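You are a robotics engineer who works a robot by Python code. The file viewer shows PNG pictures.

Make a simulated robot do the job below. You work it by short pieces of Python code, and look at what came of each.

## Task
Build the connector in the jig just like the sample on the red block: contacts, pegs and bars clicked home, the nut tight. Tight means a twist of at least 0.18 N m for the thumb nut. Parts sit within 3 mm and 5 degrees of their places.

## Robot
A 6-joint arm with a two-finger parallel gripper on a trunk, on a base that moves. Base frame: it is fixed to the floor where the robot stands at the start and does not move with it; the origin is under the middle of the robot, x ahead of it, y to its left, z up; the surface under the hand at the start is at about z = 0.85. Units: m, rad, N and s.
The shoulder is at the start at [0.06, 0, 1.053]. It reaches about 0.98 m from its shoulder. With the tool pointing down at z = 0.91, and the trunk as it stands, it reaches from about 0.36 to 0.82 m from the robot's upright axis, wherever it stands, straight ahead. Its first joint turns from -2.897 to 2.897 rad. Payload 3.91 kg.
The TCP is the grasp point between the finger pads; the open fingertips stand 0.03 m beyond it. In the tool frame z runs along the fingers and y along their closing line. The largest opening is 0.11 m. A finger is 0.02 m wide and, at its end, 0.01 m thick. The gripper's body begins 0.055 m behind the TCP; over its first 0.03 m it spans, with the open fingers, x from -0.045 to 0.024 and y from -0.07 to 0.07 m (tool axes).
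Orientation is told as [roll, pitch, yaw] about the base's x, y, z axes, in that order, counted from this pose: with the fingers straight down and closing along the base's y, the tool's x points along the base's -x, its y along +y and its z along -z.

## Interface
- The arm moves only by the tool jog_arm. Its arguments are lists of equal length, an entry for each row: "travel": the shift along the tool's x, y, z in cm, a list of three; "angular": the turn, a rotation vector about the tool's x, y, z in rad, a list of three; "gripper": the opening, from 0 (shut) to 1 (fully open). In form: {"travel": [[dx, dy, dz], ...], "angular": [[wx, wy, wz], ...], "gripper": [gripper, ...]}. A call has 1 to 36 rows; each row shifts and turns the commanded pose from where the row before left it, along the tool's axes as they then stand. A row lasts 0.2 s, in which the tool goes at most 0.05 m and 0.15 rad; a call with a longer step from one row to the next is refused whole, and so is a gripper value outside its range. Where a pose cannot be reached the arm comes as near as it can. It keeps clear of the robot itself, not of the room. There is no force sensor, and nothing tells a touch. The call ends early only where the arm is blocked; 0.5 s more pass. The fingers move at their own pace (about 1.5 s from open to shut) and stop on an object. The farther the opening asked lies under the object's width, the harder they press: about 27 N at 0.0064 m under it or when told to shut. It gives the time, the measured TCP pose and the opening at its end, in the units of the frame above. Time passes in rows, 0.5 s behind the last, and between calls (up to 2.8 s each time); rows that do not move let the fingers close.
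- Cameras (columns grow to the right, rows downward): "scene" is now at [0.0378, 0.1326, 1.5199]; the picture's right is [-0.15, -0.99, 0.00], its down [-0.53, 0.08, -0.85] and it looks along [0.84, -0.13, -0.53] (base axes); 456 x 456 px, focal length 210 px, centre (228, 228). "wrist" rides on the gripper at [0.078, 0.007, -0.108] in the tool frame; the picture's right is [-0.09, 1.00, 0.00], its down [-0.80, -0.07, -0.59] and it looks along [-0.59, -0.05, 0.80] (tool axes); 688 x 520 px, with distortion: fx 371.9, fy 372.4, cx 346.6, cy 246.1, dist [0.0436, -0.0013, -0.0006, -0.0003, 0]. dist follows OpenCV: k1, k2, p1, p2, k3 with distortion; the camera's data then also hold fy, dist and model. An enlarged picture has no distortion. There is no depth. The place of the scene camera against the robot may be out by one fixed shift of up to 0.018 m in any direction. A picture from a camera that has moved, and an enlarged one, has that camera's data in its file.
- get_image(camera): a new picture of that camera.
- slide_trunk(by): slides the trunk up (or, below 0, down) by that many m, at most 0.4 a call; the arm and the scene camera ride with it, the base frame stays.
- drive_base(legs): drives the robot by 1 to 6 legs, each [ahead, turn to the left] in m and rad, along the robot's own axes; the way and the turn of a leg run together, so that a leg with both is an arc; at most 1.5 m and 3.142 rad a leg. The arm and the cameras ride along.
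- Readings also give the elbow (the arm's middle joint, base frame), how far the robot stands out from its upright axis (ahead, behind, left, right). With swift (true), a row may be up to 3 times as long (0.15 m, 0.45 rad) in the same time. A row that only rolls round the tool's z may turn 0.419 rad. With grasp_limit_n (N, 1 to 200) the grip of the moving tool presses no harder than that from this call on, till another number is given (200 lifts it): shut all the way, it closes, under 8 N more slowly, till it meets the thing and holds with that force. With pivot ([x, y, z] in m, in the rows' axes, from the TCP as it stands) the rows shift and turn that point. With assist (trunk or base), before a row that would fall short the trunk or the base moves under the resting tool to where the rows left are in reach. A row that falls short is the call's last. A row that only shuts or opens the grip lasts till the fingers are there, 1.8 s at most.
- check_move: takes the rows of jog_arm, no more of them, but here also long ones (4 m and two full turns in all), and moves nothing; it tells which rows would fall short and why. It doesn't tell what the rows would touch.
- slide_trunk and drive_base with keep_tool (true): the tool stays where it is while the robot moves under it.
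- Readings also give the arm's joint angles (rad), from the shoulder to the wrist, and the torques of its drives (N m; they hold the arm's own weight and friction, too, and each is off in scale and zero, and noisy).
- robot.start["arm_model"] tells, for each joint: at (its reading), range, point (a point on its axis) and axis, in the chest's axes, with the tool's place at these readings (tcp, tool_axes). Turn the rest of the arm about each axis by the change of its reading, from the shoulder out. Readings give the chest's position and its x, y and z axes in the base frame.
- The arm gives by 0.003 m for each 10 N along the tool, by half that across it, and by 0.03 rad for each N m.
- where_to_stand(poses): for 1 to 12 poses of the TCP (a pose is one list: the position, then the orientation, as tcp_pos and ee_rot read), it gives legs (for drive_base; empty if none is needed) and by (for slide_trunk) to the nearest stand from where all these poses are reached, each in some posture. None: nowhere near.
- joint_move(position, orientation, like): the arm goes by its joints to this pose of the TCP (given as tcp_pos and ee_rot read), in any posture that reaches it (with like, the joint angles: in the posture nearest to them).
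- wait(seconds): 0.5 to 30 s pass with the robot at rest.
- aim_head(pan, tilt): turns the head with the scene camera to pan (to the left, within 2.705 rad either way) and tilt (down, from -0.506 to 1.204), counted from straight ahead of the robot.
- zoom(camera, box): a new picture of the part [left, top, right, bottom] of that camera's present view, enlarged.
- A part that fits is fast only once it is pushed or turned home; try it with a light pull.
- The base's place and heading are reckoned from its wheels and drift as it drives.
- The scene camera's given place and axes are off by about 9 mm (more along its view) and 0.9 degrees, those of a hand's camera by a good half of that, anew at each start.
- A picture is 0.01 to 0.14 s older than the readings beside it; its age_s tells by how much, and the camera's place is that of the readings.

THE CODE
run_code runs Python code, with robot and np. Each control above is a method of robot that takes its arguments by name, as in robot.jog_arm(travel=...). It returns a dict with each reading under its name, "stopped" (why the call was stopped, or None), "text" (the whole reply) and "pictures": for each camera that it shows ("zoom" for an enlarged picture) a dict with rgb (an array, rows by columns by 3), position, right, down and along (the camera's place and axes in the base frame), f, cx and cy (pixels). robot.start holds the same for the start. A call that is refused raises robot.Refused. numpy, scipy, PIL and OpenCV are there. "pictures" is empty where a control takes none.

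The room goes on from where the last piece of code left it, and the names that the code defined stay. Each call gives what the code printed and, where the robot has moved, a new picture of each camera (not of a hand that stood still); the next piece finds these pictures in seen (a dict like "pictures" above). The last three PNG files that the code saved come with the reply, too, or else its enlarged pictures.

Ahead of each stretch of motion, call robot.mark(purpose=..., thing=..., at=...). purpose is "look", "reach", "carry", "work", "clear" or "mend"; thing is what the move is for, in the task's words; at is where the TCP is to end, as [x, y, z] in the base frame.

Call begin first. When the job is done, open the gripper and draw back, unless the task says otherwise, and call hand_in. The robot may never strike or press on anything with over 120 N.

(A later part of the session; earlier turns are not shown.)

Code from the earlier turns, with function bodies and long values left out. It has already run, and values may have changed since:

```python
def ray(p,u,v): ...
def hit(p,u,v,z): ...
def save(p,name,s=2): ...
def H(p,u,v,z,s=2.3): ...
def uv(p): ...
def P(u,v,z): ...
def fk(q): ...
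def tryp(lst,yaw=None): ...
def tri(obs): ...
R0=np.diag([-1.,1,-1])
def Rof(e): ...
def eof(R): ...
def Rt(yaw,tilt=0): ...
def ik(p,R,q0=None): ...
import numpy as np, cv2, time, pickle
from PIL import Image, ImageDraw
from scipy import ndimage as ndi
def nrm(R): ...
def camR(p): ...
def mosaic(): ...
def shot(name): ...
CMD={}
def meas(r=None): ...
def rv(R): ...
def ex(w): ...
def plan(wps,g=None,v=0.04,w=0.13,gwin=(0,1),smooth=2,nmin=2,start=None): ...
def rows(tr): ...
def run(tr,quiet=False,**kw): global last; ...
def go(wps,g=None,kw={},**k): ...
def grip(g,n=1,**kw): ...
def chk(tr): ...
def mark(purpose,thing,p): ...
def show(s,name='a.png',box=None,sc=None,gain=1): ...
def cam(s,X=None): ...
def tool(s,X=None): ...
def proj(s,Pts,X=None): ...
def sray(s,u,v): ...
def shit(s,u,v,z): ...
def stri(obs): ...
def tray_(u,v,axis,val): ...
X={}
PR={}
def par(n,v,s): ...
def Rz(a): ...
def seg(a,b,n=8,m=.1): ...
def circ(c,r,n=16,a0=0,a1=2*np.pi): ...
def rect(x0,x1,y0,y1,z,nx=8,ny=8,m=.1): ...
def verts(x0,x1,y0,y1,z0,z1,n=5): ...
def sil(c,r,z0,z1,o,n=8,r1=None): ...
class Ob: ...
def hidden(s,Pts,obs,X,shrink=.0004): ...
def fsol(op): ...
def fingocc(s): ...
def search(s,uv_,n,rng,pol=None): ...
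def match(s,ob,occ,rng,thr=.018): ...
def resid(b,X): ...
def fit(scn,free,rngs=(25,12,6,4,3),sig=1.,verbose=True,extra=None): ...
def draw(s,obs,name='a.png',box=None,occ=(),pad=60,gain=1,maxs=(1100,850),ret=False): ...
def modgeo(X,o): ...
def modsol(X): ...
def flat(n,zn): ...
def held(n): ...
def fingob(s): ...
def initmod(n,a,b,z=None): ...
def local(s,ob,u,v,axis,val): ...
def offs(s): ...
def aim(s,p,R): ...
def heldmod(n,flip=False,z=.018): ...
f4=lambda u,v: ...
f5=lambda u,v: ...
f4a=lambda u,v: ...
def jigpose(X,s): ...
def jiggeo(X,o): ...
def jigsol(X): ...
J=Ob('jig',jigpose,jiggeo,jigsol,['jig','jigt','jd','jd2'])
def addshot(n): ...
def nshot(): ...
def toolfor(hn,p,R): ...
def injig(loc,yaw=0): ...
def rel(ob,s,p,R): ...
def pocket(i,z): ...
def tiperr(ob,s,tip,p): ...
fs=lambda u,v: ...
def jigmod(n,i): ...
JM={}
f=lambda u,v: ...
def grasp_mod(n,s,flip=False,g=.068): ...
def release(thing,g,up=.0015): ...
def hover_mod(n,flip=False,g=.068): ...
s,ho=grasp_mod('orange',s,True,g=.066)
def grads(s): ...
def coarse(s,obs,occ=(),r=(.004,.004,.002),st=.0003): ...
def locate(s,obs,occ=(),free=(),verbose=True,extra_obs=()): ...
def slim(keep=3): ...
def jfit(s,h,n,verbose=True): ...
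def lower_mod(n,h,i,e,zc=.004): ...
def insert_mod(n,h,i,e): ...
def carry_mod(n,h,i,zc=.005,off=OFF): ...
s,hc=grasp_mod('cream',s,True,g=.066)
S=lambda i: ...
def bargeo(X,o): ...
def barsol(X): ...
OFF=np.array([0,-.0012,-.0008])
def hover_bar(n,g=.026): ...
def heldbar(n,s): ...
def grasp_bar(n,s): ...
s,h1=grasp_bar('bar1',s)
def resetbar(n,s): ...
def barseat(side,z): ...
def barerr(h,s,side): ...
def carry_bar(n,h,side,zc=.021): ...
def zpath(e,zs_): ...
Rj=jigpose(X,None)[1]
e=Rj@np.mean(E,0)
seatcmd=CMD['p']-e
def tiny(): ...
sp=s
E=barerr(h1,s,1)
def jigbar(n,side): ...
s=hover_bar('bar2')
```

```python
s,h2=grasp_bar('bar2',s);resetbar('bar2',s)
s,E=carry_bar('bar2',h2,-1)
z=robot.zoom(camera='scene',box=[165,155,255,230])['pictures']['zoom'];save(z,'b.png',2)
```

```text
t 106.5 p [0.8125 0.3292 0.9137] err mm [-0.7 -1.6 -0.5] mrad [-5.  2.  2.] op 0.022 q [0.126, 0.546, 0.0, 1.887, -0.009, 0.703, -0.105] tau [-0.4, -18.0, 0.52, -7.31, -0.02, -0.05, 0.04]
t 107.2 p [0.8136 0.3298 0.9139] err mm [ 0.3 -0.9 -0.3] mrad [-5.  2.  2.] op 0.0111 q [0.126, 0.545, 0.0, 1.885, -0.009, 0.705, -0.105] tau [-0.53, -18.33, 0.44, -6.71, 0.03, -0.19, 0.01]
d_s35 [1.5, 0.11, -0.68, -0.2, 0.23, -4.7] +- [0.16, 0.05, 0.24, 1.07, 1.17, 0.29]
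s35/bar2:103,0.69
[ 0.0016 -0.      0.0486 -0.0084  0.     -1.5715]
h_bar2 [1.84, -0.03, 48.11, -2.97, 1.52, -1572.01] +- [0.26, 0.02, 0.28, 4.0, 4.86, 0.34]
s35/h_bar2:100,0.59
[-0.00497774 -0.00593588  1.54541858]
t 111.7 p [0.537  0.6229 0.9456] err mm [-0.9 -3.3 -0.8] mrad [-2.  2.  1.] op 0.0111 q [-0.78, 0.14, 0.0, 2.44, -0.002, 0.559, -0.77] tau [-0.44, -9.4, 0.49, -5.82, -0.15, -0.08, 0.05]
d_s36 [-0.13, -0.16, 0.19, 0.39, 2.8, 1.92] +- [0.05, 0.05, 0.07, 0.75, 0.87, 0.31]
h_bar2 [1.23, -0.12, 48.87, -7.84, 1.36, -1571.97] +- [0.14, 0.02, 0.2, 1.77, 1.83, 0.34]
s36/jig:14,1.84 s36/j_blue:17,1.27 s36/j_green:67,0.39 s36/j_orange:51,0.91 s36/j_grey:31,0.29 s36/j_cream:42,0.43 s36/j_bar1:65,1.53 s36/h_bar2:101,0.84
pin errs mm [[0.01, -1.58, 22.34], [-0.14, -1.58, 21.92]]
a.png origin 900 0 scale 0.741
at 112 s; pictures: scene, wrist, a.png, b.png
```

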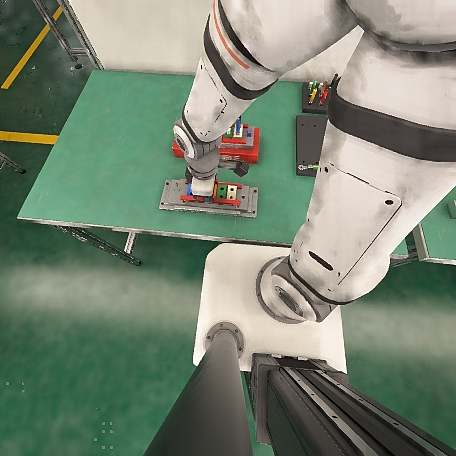

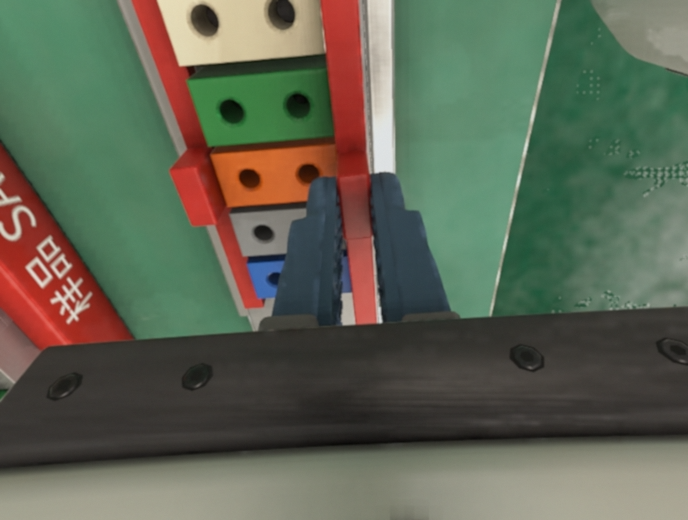

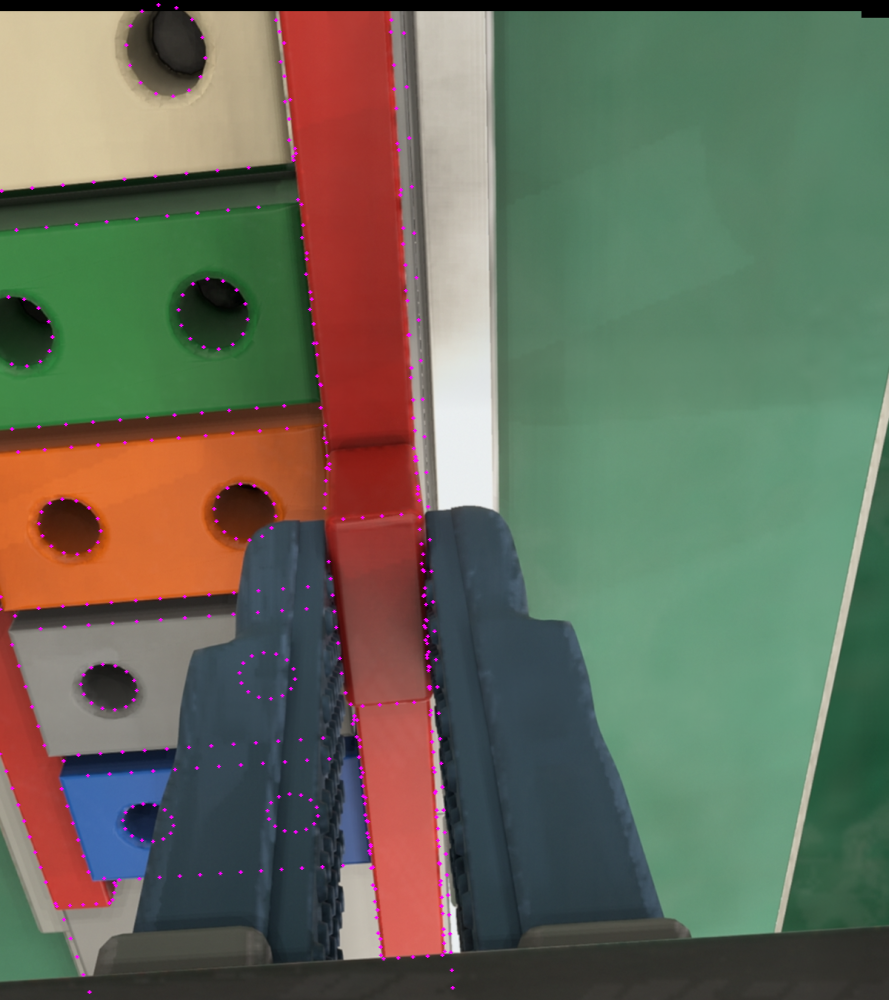

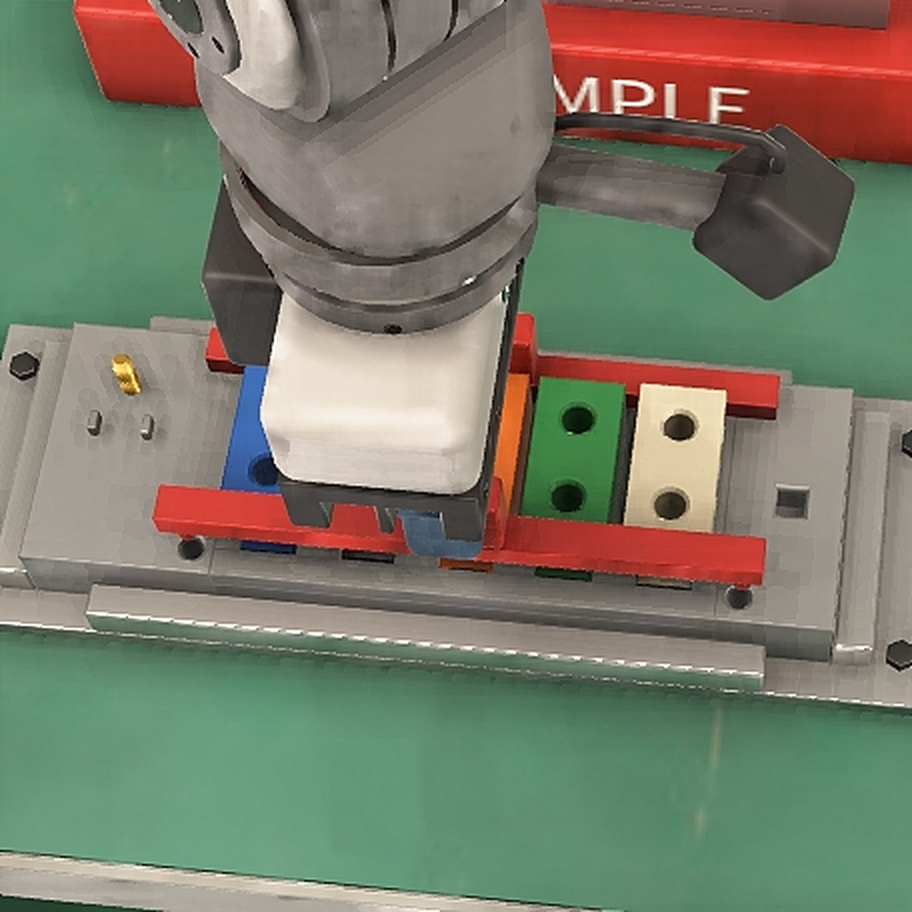

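```python
bl=locate(s,[J]+list(JM.values()),extra_obs=[h2],free=['h_bar2','j_bar1','j_blue','j_orange','j_green','j_cream','j_grey']);E=barerr(h2,s,-1)
draw(s,[J,h2]+list(JM.values()),'a.png',box=(600,0,1700,1350),maxs=(1000,1100))
```

```text
d_s36 [0.11, 0.06, -0.15, -0.24, -0.5, 1.72] +- [0.09, 0.23, 0.17, 1.06, 1.14, 0.77]
h_bar2 [1.23, -0.12, 48.87, -7.86, 1.37, -1572.0] +- [0.14, 0.02, 0.2, 1.77, 1.83, 0.33]
j_bar1 [34.34, 0.65, 1.01, 4.81, 7.14, 3.65] +- [0.15, 0.28, 0.33, 2.11, 2.02, 1.26]
j_blue [0.1, 60.71, 15.76, 0.23, 4.36, 1.02] +- [0.1, 0.27, 0.22, 4.88, 4.55, 5.21]
j_orange [0.18, -0.18, 16.09, 0.14, -0.22, 4.25] +- [0.08, 0.23, 0.21, 3.62, 4.03, 2.31]
j_green [-0.0, -29.66, 16.11, 5.16, 2.37, 2.77] +- [0.07, 0.22, 0.2, 3.7, 3.85, 1.69]
j_cream [0.54, -60.34, 16.13, 0.67, -1.06, -0.68] +- [0.07, 0.22, 0.21, 4.82, 4.19, 1.61]
j_grey [0.55, 29.7, 16.09, 0.2, -0.81, -1.36] +- [0.1, 0.24, 0.23, 3.9, 4.45, 5.07]
s36/jig:14,0.70 s36/j_blue:15,0.39 s36/j_green:67,0.39 s36/j_orange:52,0.21 s36/j_grey:31,0.18 s36/j_cream:42,0.17 s36/j_bar1:68,0.21 s36/h_bar2:102,0.84
pin errs mm [[0.4, -1.38, 22.05], [0.27, -1.38, 21.53]]
a.png origin 600 0 scale 0.815
at 112 s; pictures: a.png
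```

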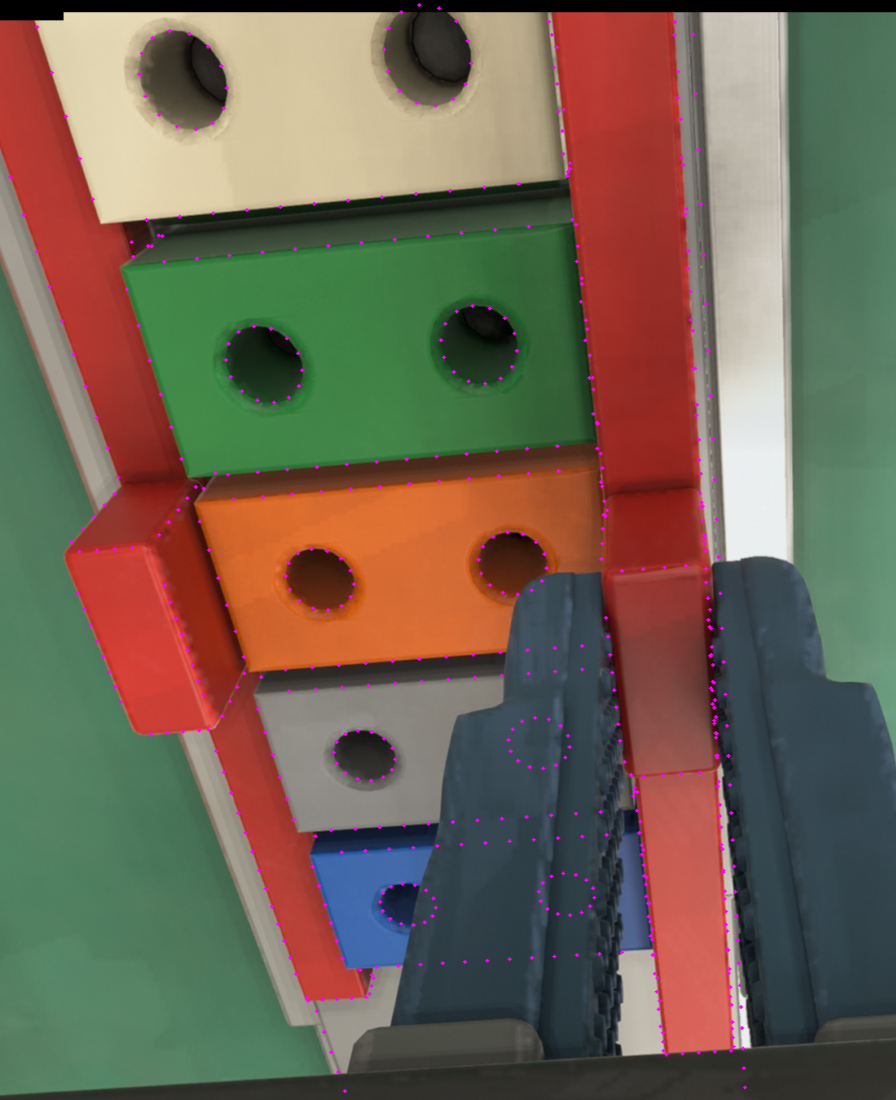

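```python
for k in JM: X['j_'+k][0]-=.00035
e=Rj@np.array([.0002,-.0015,.0218])
mark('carry','locking bar',CMD['p']-e+[0,0,.004])
run(zpath(e,[.020,.016,.011,.008,.0055,.004]))
s=nshot();jfit(s,h2,'');E=barerr(h2,s,-1);tiny()
```

```text
t 113.1 p [0.5381 0.6242 0.9284] err mm [ 0.4 -3.5 -0.2] mrad [-7. -2. -0.] op 0.0111 q [-0.787, 0.187, 0.0, 2.449, -0.014, 0.503, -0.752] tau [-1.74, -8.87, 0.17, -5.85, 0.57, -0.24, -0.01]
d_s37 [0.78, -0.32, -1.04, 0.11, 1.06, 0.92] +- [0.03, 0.03, 0.05, 0.6, 0.72, 0.27]
h_bar2 [1.28, -0.17, 48.8, -8.71, 0.42, -1572.56] +- [0.14, 0.02, 0.2, 1.82, 1.84, 0.31]
s37/jig:23,2.47 s37/j_blue:21,0.45 s37/j_green:70,0.31 s37/j_orange:48,0.22 s37/j_grey:32,0.30 s37/j_cream:42,0.26 s37/j_bar1:63,0.32 s37/h_bar2:100,0.74
pin errs mm [[-0.15, -0.27, 4.65], [-0.28, -0.28, 3.37]]
at 113 s; pictures: scene, wrist, t.png
```

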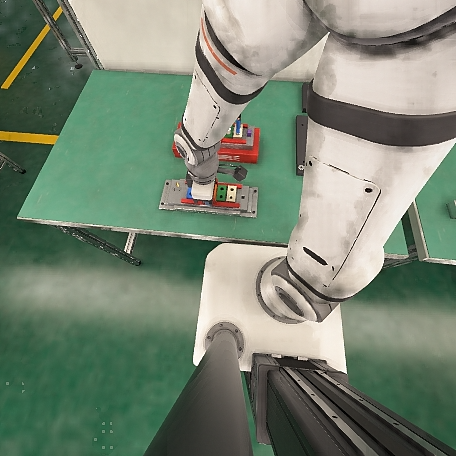

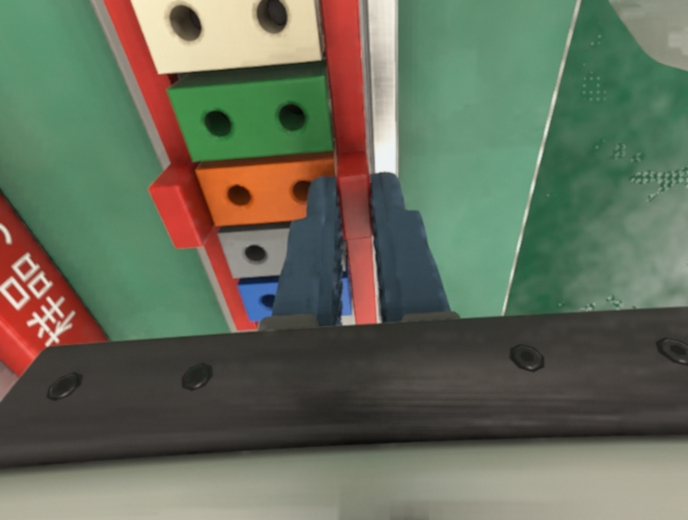

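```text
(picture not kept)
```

```python
e=np.array([0,0,.004]);seatcmd=CMD['p']-e
mark('work','locking bar',seatcmd)
run(zpath(e,[.002,-.001,-.004,-.0075,-.0075]))
sp=nshot();jfit(sp,h2,'',verbose=False);E=barerr(h2,sp,-1)
mark('work','locking bar',seatcmd+[0,0,.004])
run([(seatcmd+[0,0,z],CMD['R'],CMD['g']) for z in(-.002,.002,.004,.004)])
s=nshot();jfit(s,h2,'',verbose=False);E=barerr(h2,s,-1);print((tool(s)[0]-tool(sp)[0])*1e3)
z=robot.zoom(camera='scene',box=[165,155,255,230])['pictures']['zoom'];save(z,'b.png',2)
```

```text
t 114.3 p [0.5382 0.6249 0.9244] err mm [ 0.4 -2.9  7.3] mrad [-4. -5. -0.] op 0.0114 q [-0.787, 0.202, 0.0, 2.452, -0.01, 0.482, -0.754] tau [-1.64, -4.19, 0.21, -0.76, 0.3, -0.29, 0.03]
pin errs mm [[0.07, 0.81, 0.17], [-0.1, 0.8, -0.42]]
t 115.1 p [0.5383 0.6242 0.9285] err mm [ 0.6 -3.6 -0.1] mrad [-4. -3. -0.] op 0.0113 q [-0.785, 0.187, 0.0, 2.452, -0.007, 0.496, -0.759] tau [-1.11, -10.35, 0.17, -5.89, 0.08, 0.44, 0.08]
pin errs mm [[-0.25, 0.97, 3.5], [-0.4, 0.97, 2.96]]
[-0.28573045  0.01660592  3.41545603]
at 115 s; pictures: scene, wrist, b.png
```

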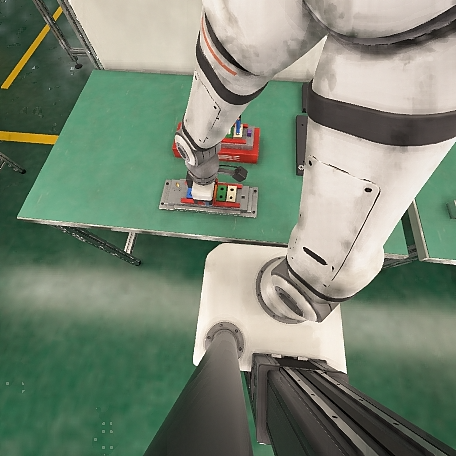

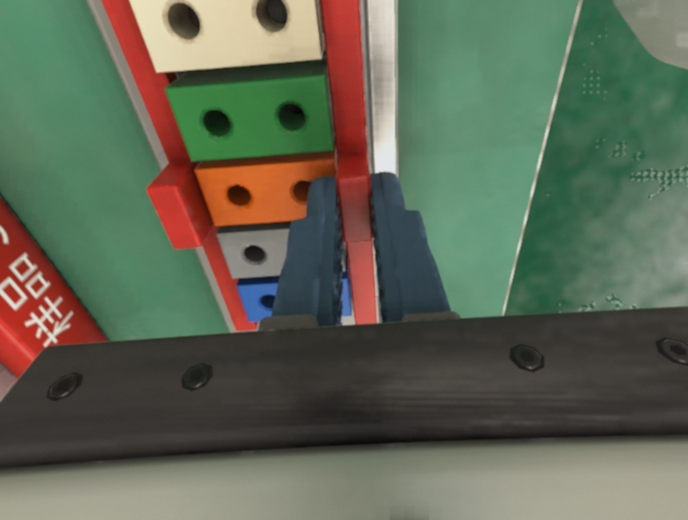

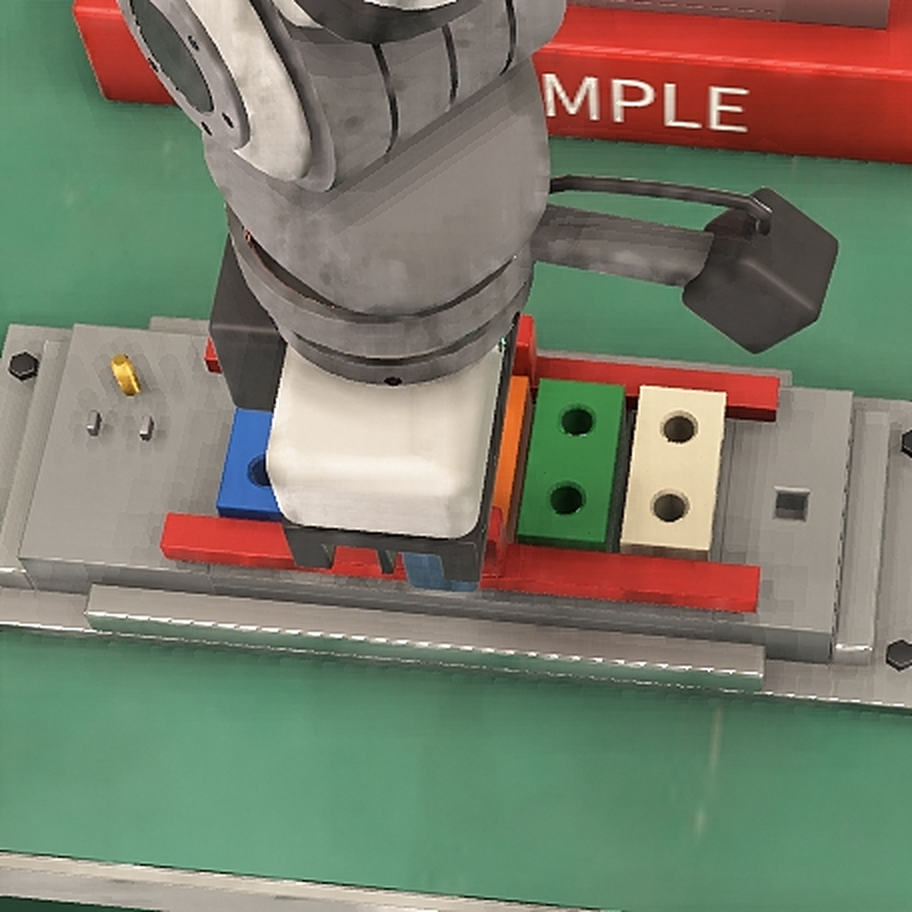

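```python
mark('mend','locking bar',seatcmd+[0,0,.014])
run([(seatcmd+[0,0,z],CMD['R'],CMD['g']) for z in(.009,.014)])
s=nshot();jfit(s,h2,'');E=barerr(h2,s,-1)
z=robot.zoom(camera='scene',box=[165,155,255,230])['pictures']['zoom'];save(z,'b.png',2)
a=draw(S(36),[h2],box=(1230,500,1620,1100),ret=True,maxs=(500,800));b=draw(s,[h2],box=(1230,500,1620,1100),ret=True,maxs=(500,800));save(np.hstack([a,b]),'a.png',1)
```

```text
t 115.8 p [0.5375 0.6254 0.9375] err mm [-0.2 -2.3 -1.1] mrad [-3.  2.  1.] op 0.0113 q [-0.787, 0.162, 0.0, 2.442, -0.002, 0.534, -0.763] tau [-0.83, -9.51, 0.03, -6.64, -0.08, 0.06, 0.08]
d_s40 [1.01, -1.12, -0.97, 1.69, 0.35, 4.43] +- [0.04, 0.03, 0.06, 0.61, 0.76, 0.27]
h_bar2 [0.61, 0.06, 48.32, -10.01, -1.09, -1570.7] +- [0.14, 0.02, 0.2, 1.85, 1.86, 0.3]
s40/jig:20,1.59 s40/j_blue:21,0.43 s40/j_green:70,0.26 s40/j_orange:54,1.14 s40/j_grey:32,0.30 s40/j_cream:38,0.30 s40/j_bar1:68,0.42 s40/h_bar2:105,0.64
pin errs mm [[-0.36, 1.39, 13.91], [-0.63, 1.39, 13.25]]
at 116 s; pictures: scene, wrist, b.png, a.png
```

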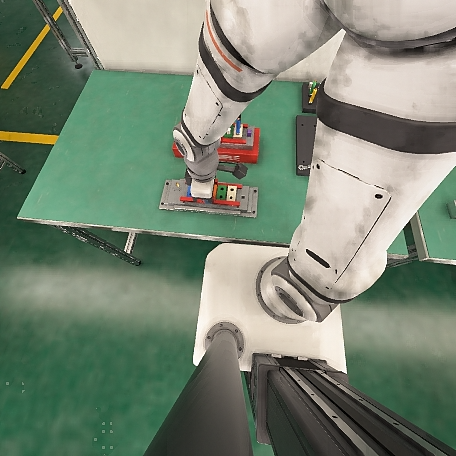

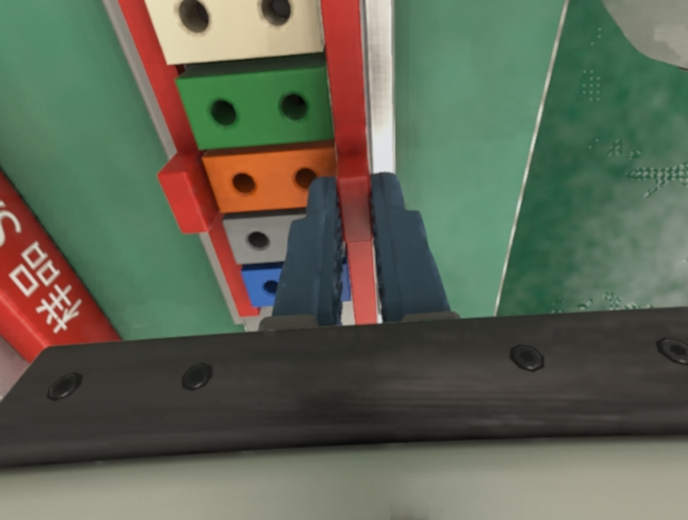

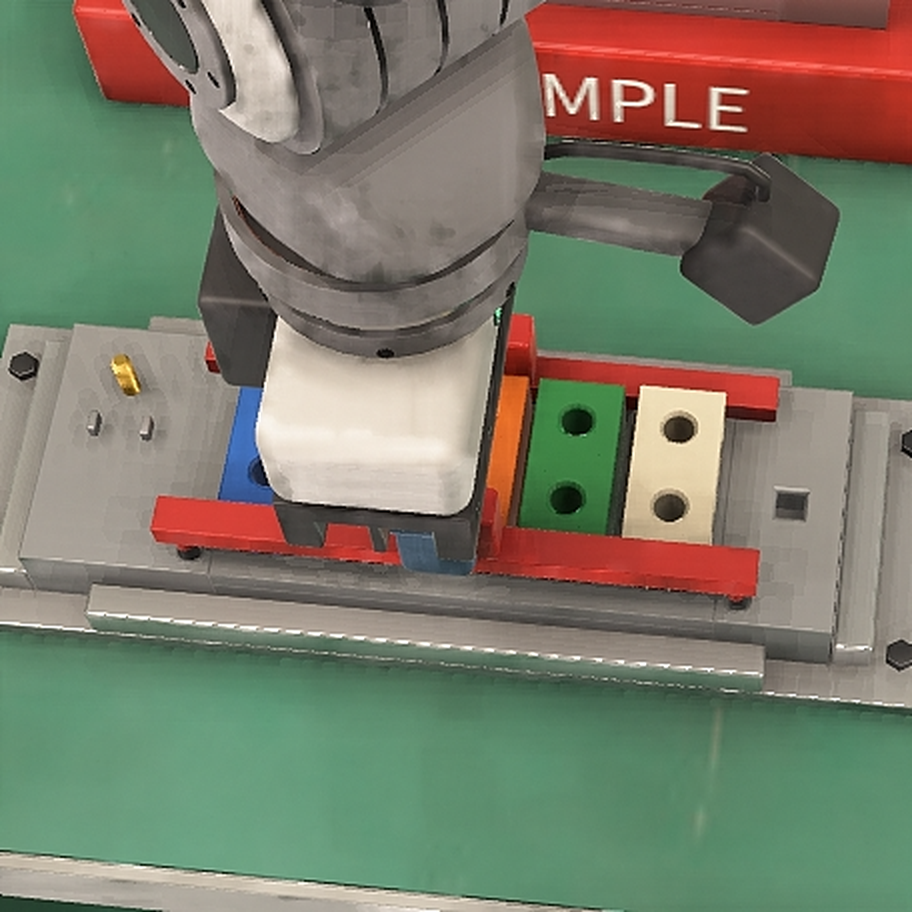

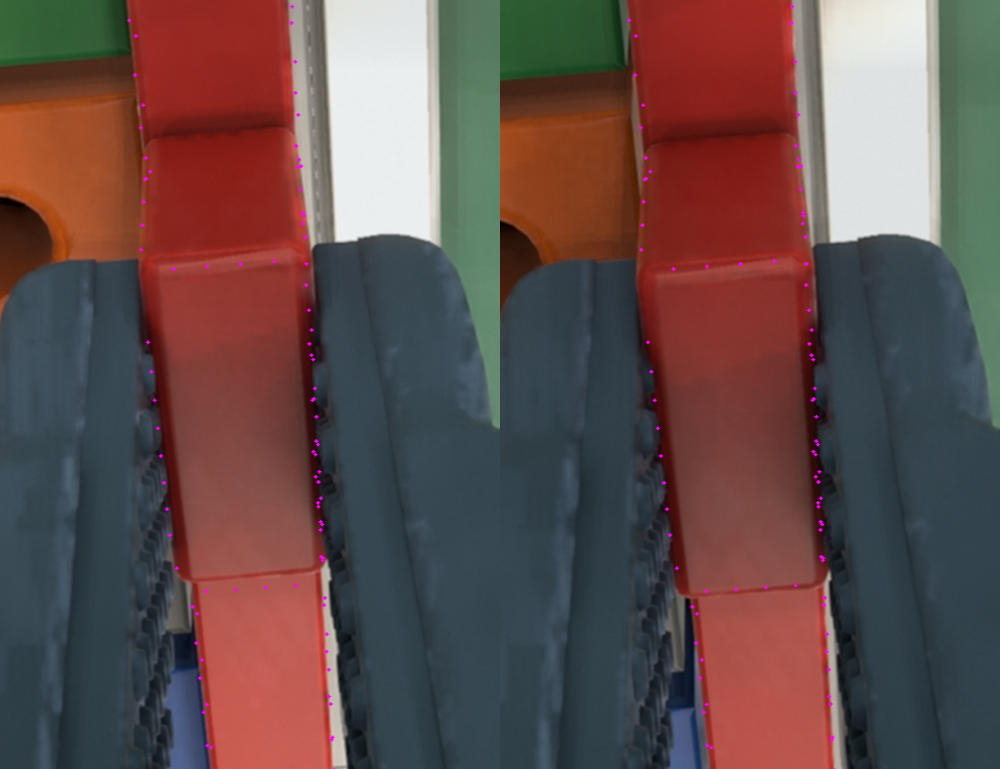

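```python
def edgepos(s,x0,x1,y0,y1):
    pr=s['im'][y0:y1,x0:x1].astype(float).mean(1);g=np.linalg.norm(ndi.gaussian_filter1d(pr,1.5,axis=0,order=1),axis=1);i=g.argmax();a,b,c=g[i-1:i+2];return y0+i+.5*(a-c)/(a-2*b+c)
for i in(29,30,31,32,33,35,36,37,38,39,40):
    s_=S(i);print(i,[round(edgepos(s_,1395,1405,a,b),1) for a,b in((580,630),(680,730),(930,980))],round(s_['op'],4),'tool in jig',((Rj.T@(tool(s_)[0]-X['jig'][:3]))*1e3).round(2))
Y=dict(X);h0=np.array([.00123,-.00012,.04887,0,0,-np.pi/2])
def pe(h):
    Y['h_bar2']=h;p,R=h2.pose(Y,s);return proj(s,np.array([p+R@np.array(q) for q in[(0,.0136,.006),(0,.0136,.028),(0,-.0136,.028)]]),Y)[:,1]
print(pe(h0))
for d in([.001,0,0,0,0,0],[0,0,-.001,0,0,0]): print(pe(h0+d)-pe(h0))
h=h0.copy();h[3:]=rv(ex([0,.01,0])@ex(h0[3:]));print(pe(h)-pe(h0));tiny()
```

```text
29 [np.float64(611.6), np.float64(708.6), np.float64(959.0)] 0.0113 tool in jig [ 247.65 -331.7    38.07]
30 [np.float64(610.8), np.float64(708.1), np.float64(960.9)] 0.0113 tool in jig [33.54  0.09 68.43]
31 [np.float64(612.1), np.float64(707.7), np.float64(956.9)] 0.0113 tool in jig [33.5   0.55 52.79]
32 [np.float64(614.2), np.float64(712.9), np.float64(964.0)] 0.0115 tool in jig [33.67  0.53 48.99]
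33 [np.float64(615.1), np.float64(714.6), np.float64(966.4)] 0.0112 tool in jig [33.81  0.6  48.74]
35 [np.float64(604.3), np.float64(701.3), np.float64(950.6)] 0.0111 tool in jig [ 248.65 -286.66   38.75]
36 [np.float64(603.4), np.float64(700.9), np.float64(952.7)] 0.0111 tool in jig [-33.9   -0.28  70.66]
37 [np.float64(603.3), np.float64(700.9), np.float64(948.6)] 0.0111 tool in jig [-34.53   1.09  52.8 ]
38 [np.float64(593.0), np.float64(707.6), np.float64(964.1)] 0.0114 tool in jig [-34.07   1.47  48.18]
39 [np.float64(608.1), np.float64(707.8), np.float64(964.4)] 0.0113 tool in jig [-34.36   1.48  51.59]
40 [np.float64(607.5), np.float64(707.9), np.float64(963.9)] 0.0113 tool in jig [-34.41   1.92  61.9 ]
[596.22754792 695.11459161 949.30778986]
[ -9.69173869 -10.56460599  -8.33916197]
[3.97625945 5.14095696 5.97627406]
[1.12287991 3.63757137 1.50027613]
at 116 s; pictures: t.png
```

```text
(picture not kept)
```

```python
X['h_bar2'][:3]=[.00123,-.0001,.0477];PR['h_bar2'][0][:3]=X['h_bar2'][:3];PR['h_bar2'][1][:3]=[.0002,.001,.002]
seatcmd=CMD['p']-Rj@np.array([-.0004,.0006,.0619-.0481])
mark('mend','locking bar',seatcmd)
run([(seatcmd+[0,0,z],CMD['R'],CMD['g']) for z in(.012,.009,.006,.003,0,-.003,-.006,-.008,-.008)])
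sp=nshot();jfit(sp,h2,'',verbose=False);E=barerr(h2,sp,-1)
mark('work','locking bar',seatcmd+[0,0,.003])
run([(seatcmd+[0,0,z],CMD['R'],CMD['g']) for z in(-.002,.002,.003,.003)])
s=nshot();jfit(s,h2,'',verbose=False);E=barerr(h2,s,-1);print((tool(s)[0]-tool(sp)[0])*1e3)
for s_ in(sp,s): print([round(edgepos(s_,1395,1405,a,b),1) for a,b in((580,630),(680,730),(930,980))],((Rj.T@(tool(s_)[0]-X['jig'][:3]))*1e3).round(2))
tiny()
```

```text
t 117.7 p [0.5377 0.6249 0.9236] err mm [-0.4 -2.3  6.8] mrad [-1.  1.  1.] op 0.0113 q [-0.784, 0.202, 0.0, 2.45, -0.005, 0.483, -0.763] tau [-0.37, -4.83, 0.07, -2.59, -0.03, -0.35, 0.09]
pin errs mm [[0.05, 0.41, 1.35], [-0.09, 0.4, 0.88]]
t 118.8 p [0.5367 0.6248 0.9265] err mm [-1.4 -2.3 -1.3] mrad [-4.  1.  1.] op 0.0113 q [-0.787, 0.194, 0.0, 2.449, -0.007, 0.497, -0.757] tau [-1.03, -10.96, 0.56, -6.58, 0.24, -0.19, -0.02]
pin errs mm [[-0.07, 0.74, 4.24], [-0.26, 0.74, 3.32]]
[-0.07314608  0.39053247  2.77111458]
[np.float64(593.1), np.float64(707.9), np.float64(960.4)] [-34.06   1.47  48.11]
[np.float64(593.2), np.float64(707.8), np.float64(960.4)] [-34.15   1.87  50.88]
at 119 s; pictures: scene, wrist, t.png
```

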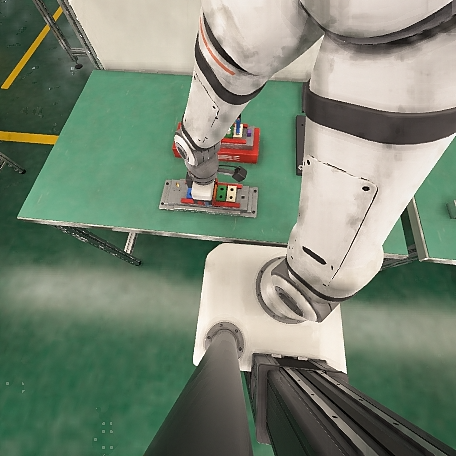

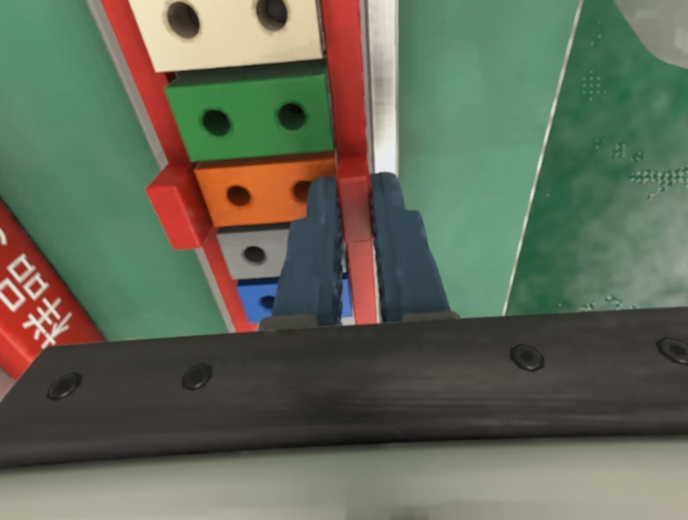

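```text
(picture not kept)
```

```python
R_=CMD['R'];g=CMD['g'];seatcmd=seatcmd+Rj@np.array([0,-.0004,0])
mark('mend','locking bar',seatcmd+[0,0,.004])
run([(seatcmd+[0,0,.0003],R_,g),(seatcmd+[0,0,.0003],R_,.017),(seatcmd+[0,0,.0043],R_,.017),(seatcmd+[0,0,.0043],R_,.017),(seatcmd+[0,0,.0043],R_,.003)])
seatcmd=seatcmd+[0,0,.004]
sq=nshot();X['h_bar2'][2]+=.004;PR['h_bar2'][0][2]+=.004;PR['h_bar2'][1][0]=.001;jfit(sq,h2,'');E=barerr(h2,sq,-1)
a=draw(sq,[h2,JM['bar1']],'a.png',box=(600,300,1700,1350),maxs=(900,900))
```

```text
t 120.5 p [0.5379 0.626  0.9282] err mm [-0.2 -0.7 -0.9] mrad [-4.  2.  1.] op 0.0112 q [-0.787, 0.19, 0.0, 2.447, -0.005, 0.501, -0.761] tau [0.42, -10.68, 0.27, -5.48, 0.0, 0.19, -0.01]
d_s43 [0.51, 0.84, -1.16, -0.77, 0.81, 0.98] +- [0.03, 0.03, 0.05, 0.6, 0.7, 0.27]
h_bar2 [1.59, 0.03, 51.25, -9.26, -1.83, -1571.21] +- [0.18, 0.02, 0.28, 1.84, 1.84, 0.29]
s43/jig:22,0.33 s43/j_blue:21,0.37 s43/j_green:70,0.39 s43/j_orange:51,1.18 s43/j_grey:33,0.19 s43/j_cream:37,0.49 s43/j_bar1:63,0.26 s43/h_bar2:103,0.59
pin errs mm [[0.03, 1.09, 1.51], [-0.2, 1.08, 0.83]]
a.png origin 600 300 scale 0.818
at 121 s; pictures: scene, wrist, a.png
```

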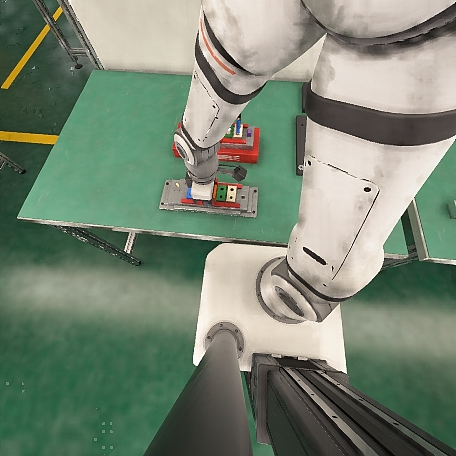

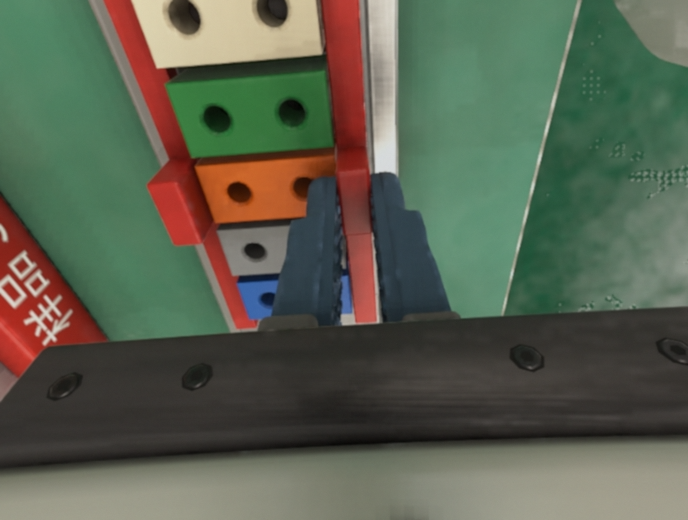

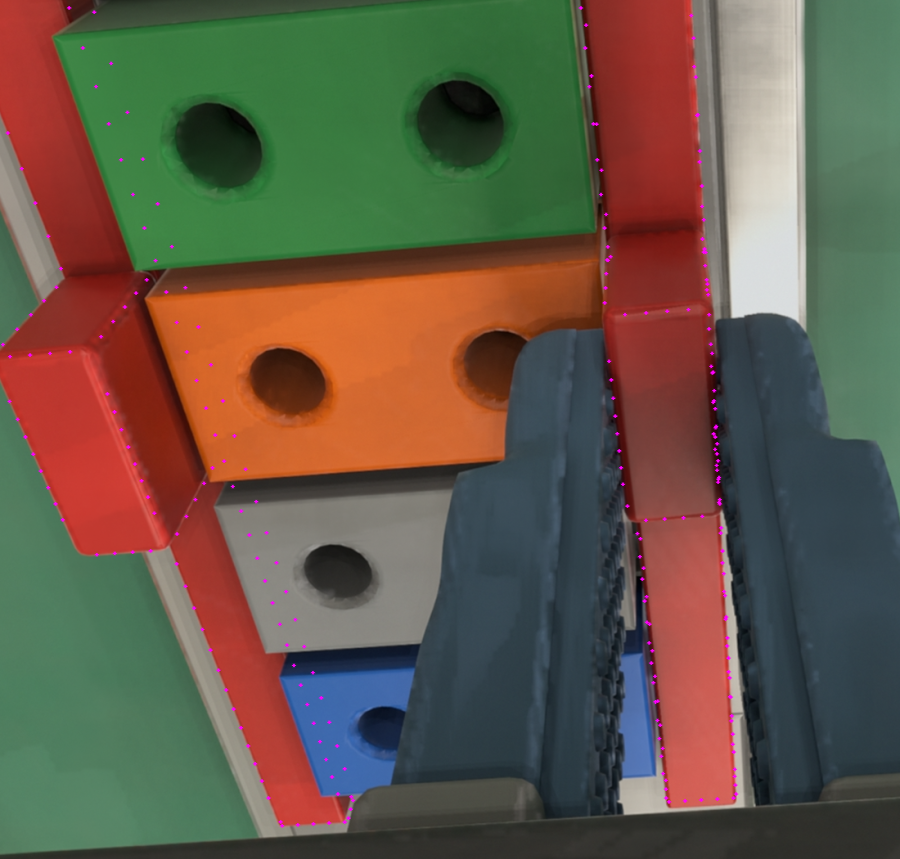

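```python
g=CMD['g'];seatcmd=seatcmd+Rj@np.array([0,-.0005,0])
mark('mend','locking bar',seatcmd)
run([(seatcmd+[0,0,z],R_,g) for z in(.005,.011,.014,.011,.007,.003,0,-.003,-.006,-.009,-.009)])
sp=nshot();jfit(sp,h2,'',verbose=False);E=barerr(h2,sp,-1)
mark('work','locking bar',seatcmd+[0,0,.003])
run([(seatcmd+[0,0,z],R_,g) for z in(-.002,.002,.003,.003)])
s=nshot();jfit(s,h2,'',verbose=False);E=barerr(h2,s,-1);print((tool(s)[0]-tool(sp)[0])*1e3)
for s_ in(sq,sp,s): print([round(edgepos(s_,1395,1405,a,b),1) for a,b in((560,620),(660,720),(910,980))],((Rj.T@(tool(s_)[0]-X['jig'][:3]))*1e3).round(2))
tiny()
```

```text
t 122.8 p [0.5377 0.6248 0.9268] err mm [-0.4 -1.4  7. ] mrad [ 0. -1.  1.] op 0.0112 q [-0.782, 0.194, 0.0, 2.449, 0.0, 0.49, -0.77] tau [0.88, -4.6, 0.34, -1.54, -0.19, -0.18, 0.03]
pin errs mm [[0.07, 1.06, 0.06], [-0.09, 1.06, 0.17]]
t 123.7 p [0.539  0.6252 0.9282] err mm [ 0.9 -1.1 -3.6] mrad [ 0.  6. -1.] op 0.0112 q [-0.778, 0.187, 0.0, 2.449, 0.009, 0.503, -0.78] tau [-0.09, -12.96, 0.36, -7.07, -0.02, 0.23, -0.03]
pin errs mm [[0.06, 0.29, 1.81], [-0.11, 0.29, 1.68]]
[-0.00438974 -0.02081184  0.66608682]
[np.float64(585.0), np.float64(679.1), np.float64(932.2)] [-34.07   2.64  52.42]
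[np.float64(584.9), np.float64(680.1), np.float64(936.3)] [-34.02   2.43  51.16]
[np.float64(584.9), np.float64(679.9), np.float64(936.3)] [-34.03   2.41  51.83]
at 124 s; pictures: scene, wrist, t.png
```

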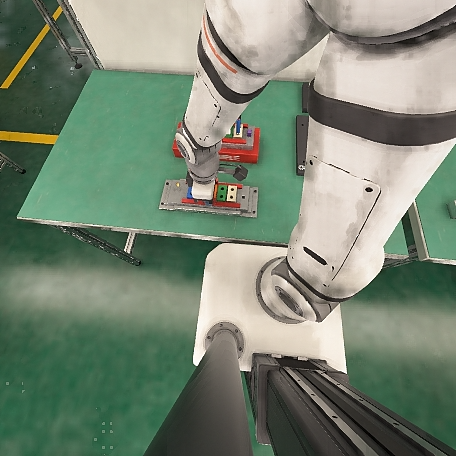

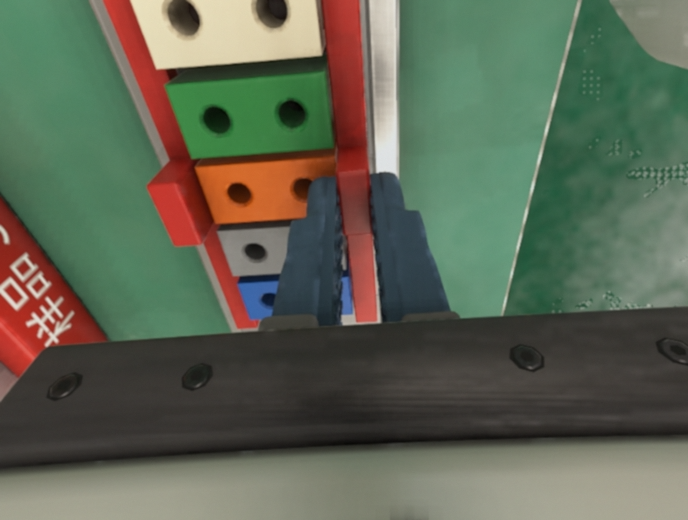

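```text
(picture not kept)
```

```python
JM['bar2']=jigbar('bar2',-1);X['j_bar2'][:3]=[-.0338,.0005,.0009]
def crop(s,c,half=110,sc=2,gain=1):
    u,v=proj(s,c)[0];im=np.pad(s['im'],((400,400),(400,400),(0,0)));c=im[int(v)-half+400:int(v)+half+400,int(u)-half+400:int(u)+half+400]
    if gain!=1: c=(255*(c/255.)**(1/gain)).astype(np.uint8)
    return cv2.resize(c,None,fx=sc,fy=sc,interpolation=cv2.INTER_CUBIC),(int(u)-half,int(v)-half)
k0=stri([(S(2),500+212/.611,301/.611),(S(10),1109+0,0)][:1]+[(S(19),547*4-6,180*4)]);print(k0)
cs=[crop(S(i),k0[0]-[0,0,.006],130,1.6,1.3) for i in(2,3,10,19,24,34)];print([c[1] for c in cs])
save(np.vstack([np.hstack([c[0] for c in cs[:3]]),np.hstack([c[0] for c in cs[3:]])]),'a.png',1)
```

```text
(array([0.897 , 0.1458, 0.8795]), [3.2, 3.0])
[(729, 343), (628, 465), (629, 172), (2034, 568), (2027, 592), (201, 1117)]
at 124 s; pictures: a.png
```

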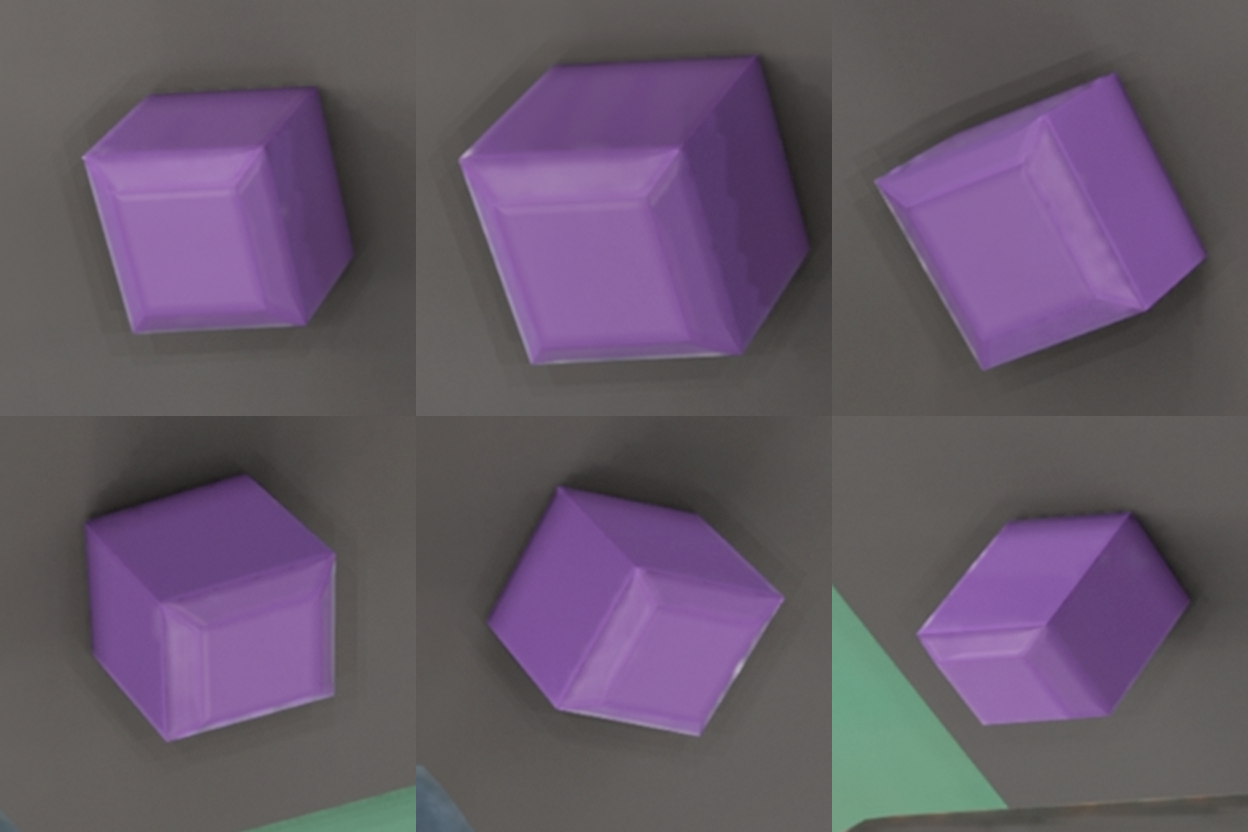

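```python
def keygeo(X,o):
    w,h=X['key'];return rect(-w/2,w/2,-w/2,w/2,h,7,7,.15)+rect(-w/2,w/2,-w/2,w/2,0,7,7,.15)+verts(-w/2,w/2,-w/2,w/2,0,h,7)
def keysol(X):
    w,h=X['key'];return [('b',(-w/2,-w/2,0),(w/2,w/2,h)),('b',(-w/2+.0015,-w/2+.0015,0),(w/2-.0015,w/2-.0015,h+.0015))]
par('key',[.012,.0125],.002);par('key0',[.897,.1458,-.025],[.005,.005,.1]);par('zk',[.866],.002)
K0=Ob('key0',flat('key0','zk'),keygeo,keysol,['key0','zk','key'])
bl=fit([(S(i),[K0]) for i in(1,2,3,10,19,24)],['key','key0','zk'],rngs=(14,10,6,4,3))
release('locking bar',.021,up=-.003)
def travel(tgt,R,g,purpose,thing,zs=.99,gwin=(.25,.9),lift=.045,vd=.025,via=(.66,.44)):
    p0=CMD['p'].copy();Rm=CMD['R']@ex(rv(CMD['R'].T@R)/2)
    d=tgt-p0;d[2]=0;d/=np.linalg.norm(d)
    tr=plan([(p0+[0,0,lift],None,.025),([via[0],via[1],zs],Rm),(tgt+[0,0,.03]-d*.03,R),(tgt,None,vd)],g=g,gwin=gwin)
    mark(purpose,thing,tgt);run(tr);return nshot()
pk,_=K0.pose(X,None)
s=travel(pk+[0,0,.014+.03+.02]-OFF,Rt(X['key0'][2]),.026,'reach','purple key')
locate(s,[K0]);draw(s,[K0],'a.png',pad=120,maxs=(600,600));slim()
```

```text
key [13.09, 15.13] +- [0.02, 0.06]
key0 [897.42, 146.63, -23.32] +- [0.02, 0.01, 1.82]
zk [864.82] +- [0.06]
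s1/key0:61,0.22 s2/key0:62,0.19 s3/key0:63,0.55 s10/key0:64,0.41 s19/key0:63,0.36 s24/key0:63,0.41
t 129.3 p [0.8969 0.1437 0.9287] err mm [-0.6 -4.1 -0.9] mrad [-3. -1. -0.] op 0.0263 q [0.4, 0.796, 0.0, 1.358, -0.002, 0.988, -0.38] tau [-0.01, -22.23, 0.05, -9.04, 0.07, 0.0, 0.03]
d_s46 [0.04, 0.52, -0.34, 0.01, -0.51, 0.01] +- [0.16, 0.06, 0.31, 1.15, 1.16, 1.15]
s46/key0:62,0.21
a.png origin 1246 468 scale 1.456
at 129 s; pictures: scene, wrist, a.png
```

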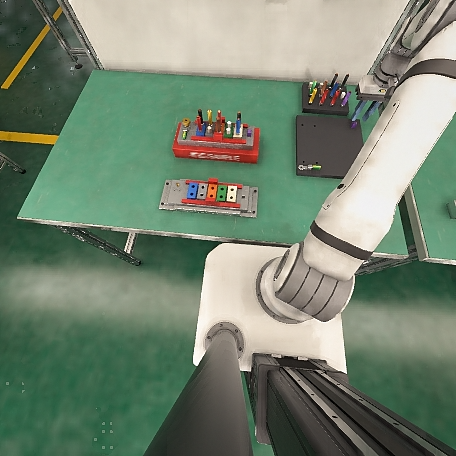

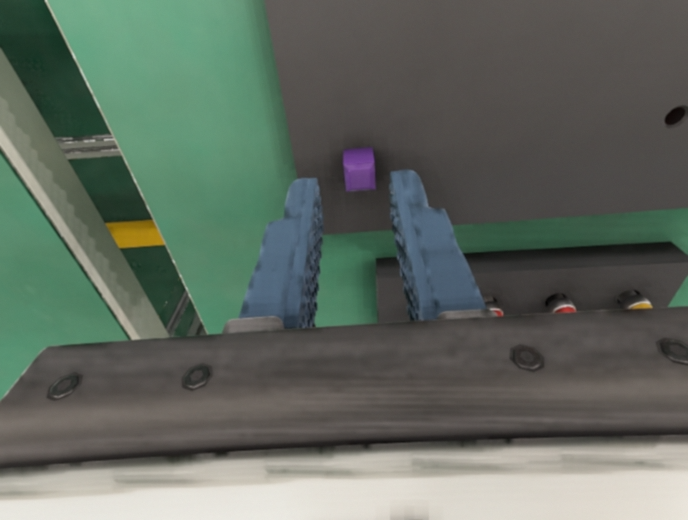

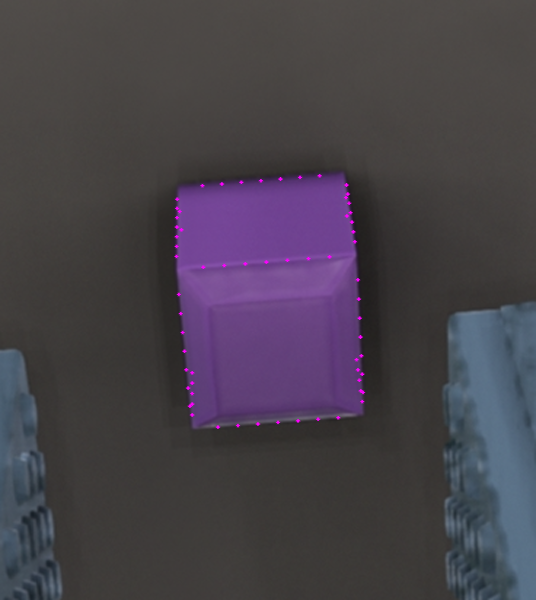

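```python
p,R=aim(s,pk+[0,0,.0365],Rt(X['key0'][2]));mark('reach','purple key',p)
go([(np.r_[p[:2],p[2]+.016],R,.015),(p,R,.012)],g=.023,smooth=1);grip(.005);s=nshot()
def heldfrom(n,ob,s,geo,sol,pars,pri=[.001,.001,.0007,.006,.006,.03]):
    p,R=tool(s);pb,Rb=ob.pose(X,s);par(n,np.r_[R.T@(pb-p),rv(R.T@Rb@R0.T)],pri)
    return Ob(n,held(n),geo,sol,[n]+pars)
locate(s,[K0]);hk=heldfrom('h_key',K0,s,keygeo,keysol,['key']);print(X['h_key'].round(4));fit([(s,[hk])],['h_key'],rngs=(8,5,3))
def keyhole(X,o):
    ky,kh=X['jd2'][4:6];return rect(-kh,kh,ky-kh,ky+kh,-.001,5,5,.2)
KH=Ob('kh',jigpose,keyhole,lambda X:[],['jd2','jig','jigt'])
keep=X['jd2'].copy();PR['jd2']=(keep,np.array([1e-6,1e-6,1e-6,1e-6,.002,.001,1e-6]))
fit([(S(4),[KH]),(S(27),[KH],[hc]),(S(16),[KH],[ho])],['jd2'],rngs=(8,5,3))
a=draw(S(4),[KH],ret=True,maxs=(400,400));b=draw(s,[hk],ret=True,maxs=(400,400));save(a,'a.png',1);save(b,'b.png',1)
p,R=toolfor('h_key',*injig([0,X['jd2'][4],.018],np.pi/2));p=p-np.array([0,-.002,-.001]);p0=CMD['p'].copy()
tr=plan([(p0+[0,0,.02],None,.012),(p0+[0,0,.05],None,.03),([.68,.40,.97],Rt(.8)),(p+[0.005,-.015,.03],R),(p,R,.015)]);chk(tr)
chk(plan([(p-[0,0,.03],R,1.)],start=(p,R,0))[:0]+tr+[(p-[0,0,.028],R,.005)])
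```

```text
t 130.6 p [0.8965 0.1472 0.9017] err mm [-1.3 -2.8  0. ] mrad [-7. -2. -2.] op 0.0233 q [0.394, 0.833, 0.0, 1.372, -0.002, 0.939, -0.374] tau [-0.65, -23.01, 0.29, -8.6, -0.01, 0.15, 0.13]
t 131.3 p [0.8968 0.1473 0.9013] err mm [-1.  -2.7 -0.4] mrad [-7. -0. -2.] op 0.0124 q [0.394, 0.833, 0.0, 1.37, -0.002, 0.939, -0.374] tau [-0.61, -23.66, 0.04, -8.14, -0.03, 0.02, 0.05]
d_s47 [0.58, -0.01, -0.68, -0.0, -0.65, -0.02] +- [0.2, 0.8, 0.34, 1.2, 1.18, 1.19]
s47/key0:21,0.71
[ 0.0014 -0.0002  0.0356 -0.0017 -0.0006 -0.0018]
h_key [1.4, -0.22, 35.7, -1.63, 10.11, -4.24] +- [0.17, 1.0, 0.32, 5.96, 3.36, 8.46]
s47/h_key:21,0.31
jd2 [33.85, 83.14, 3.26, 0.8, -96.23, 4.22, 0.0] +- [0.0, 0.0, 0.0, 0.0, 0.04, 0.02, 0.0]
s4/kh:19,0.54 s27/kh:20,0.53 s16/kh:19,0.49
every row is in reach
every row is in reach
at 131 s; pictures: scene, wrist, a.png, b.png
```

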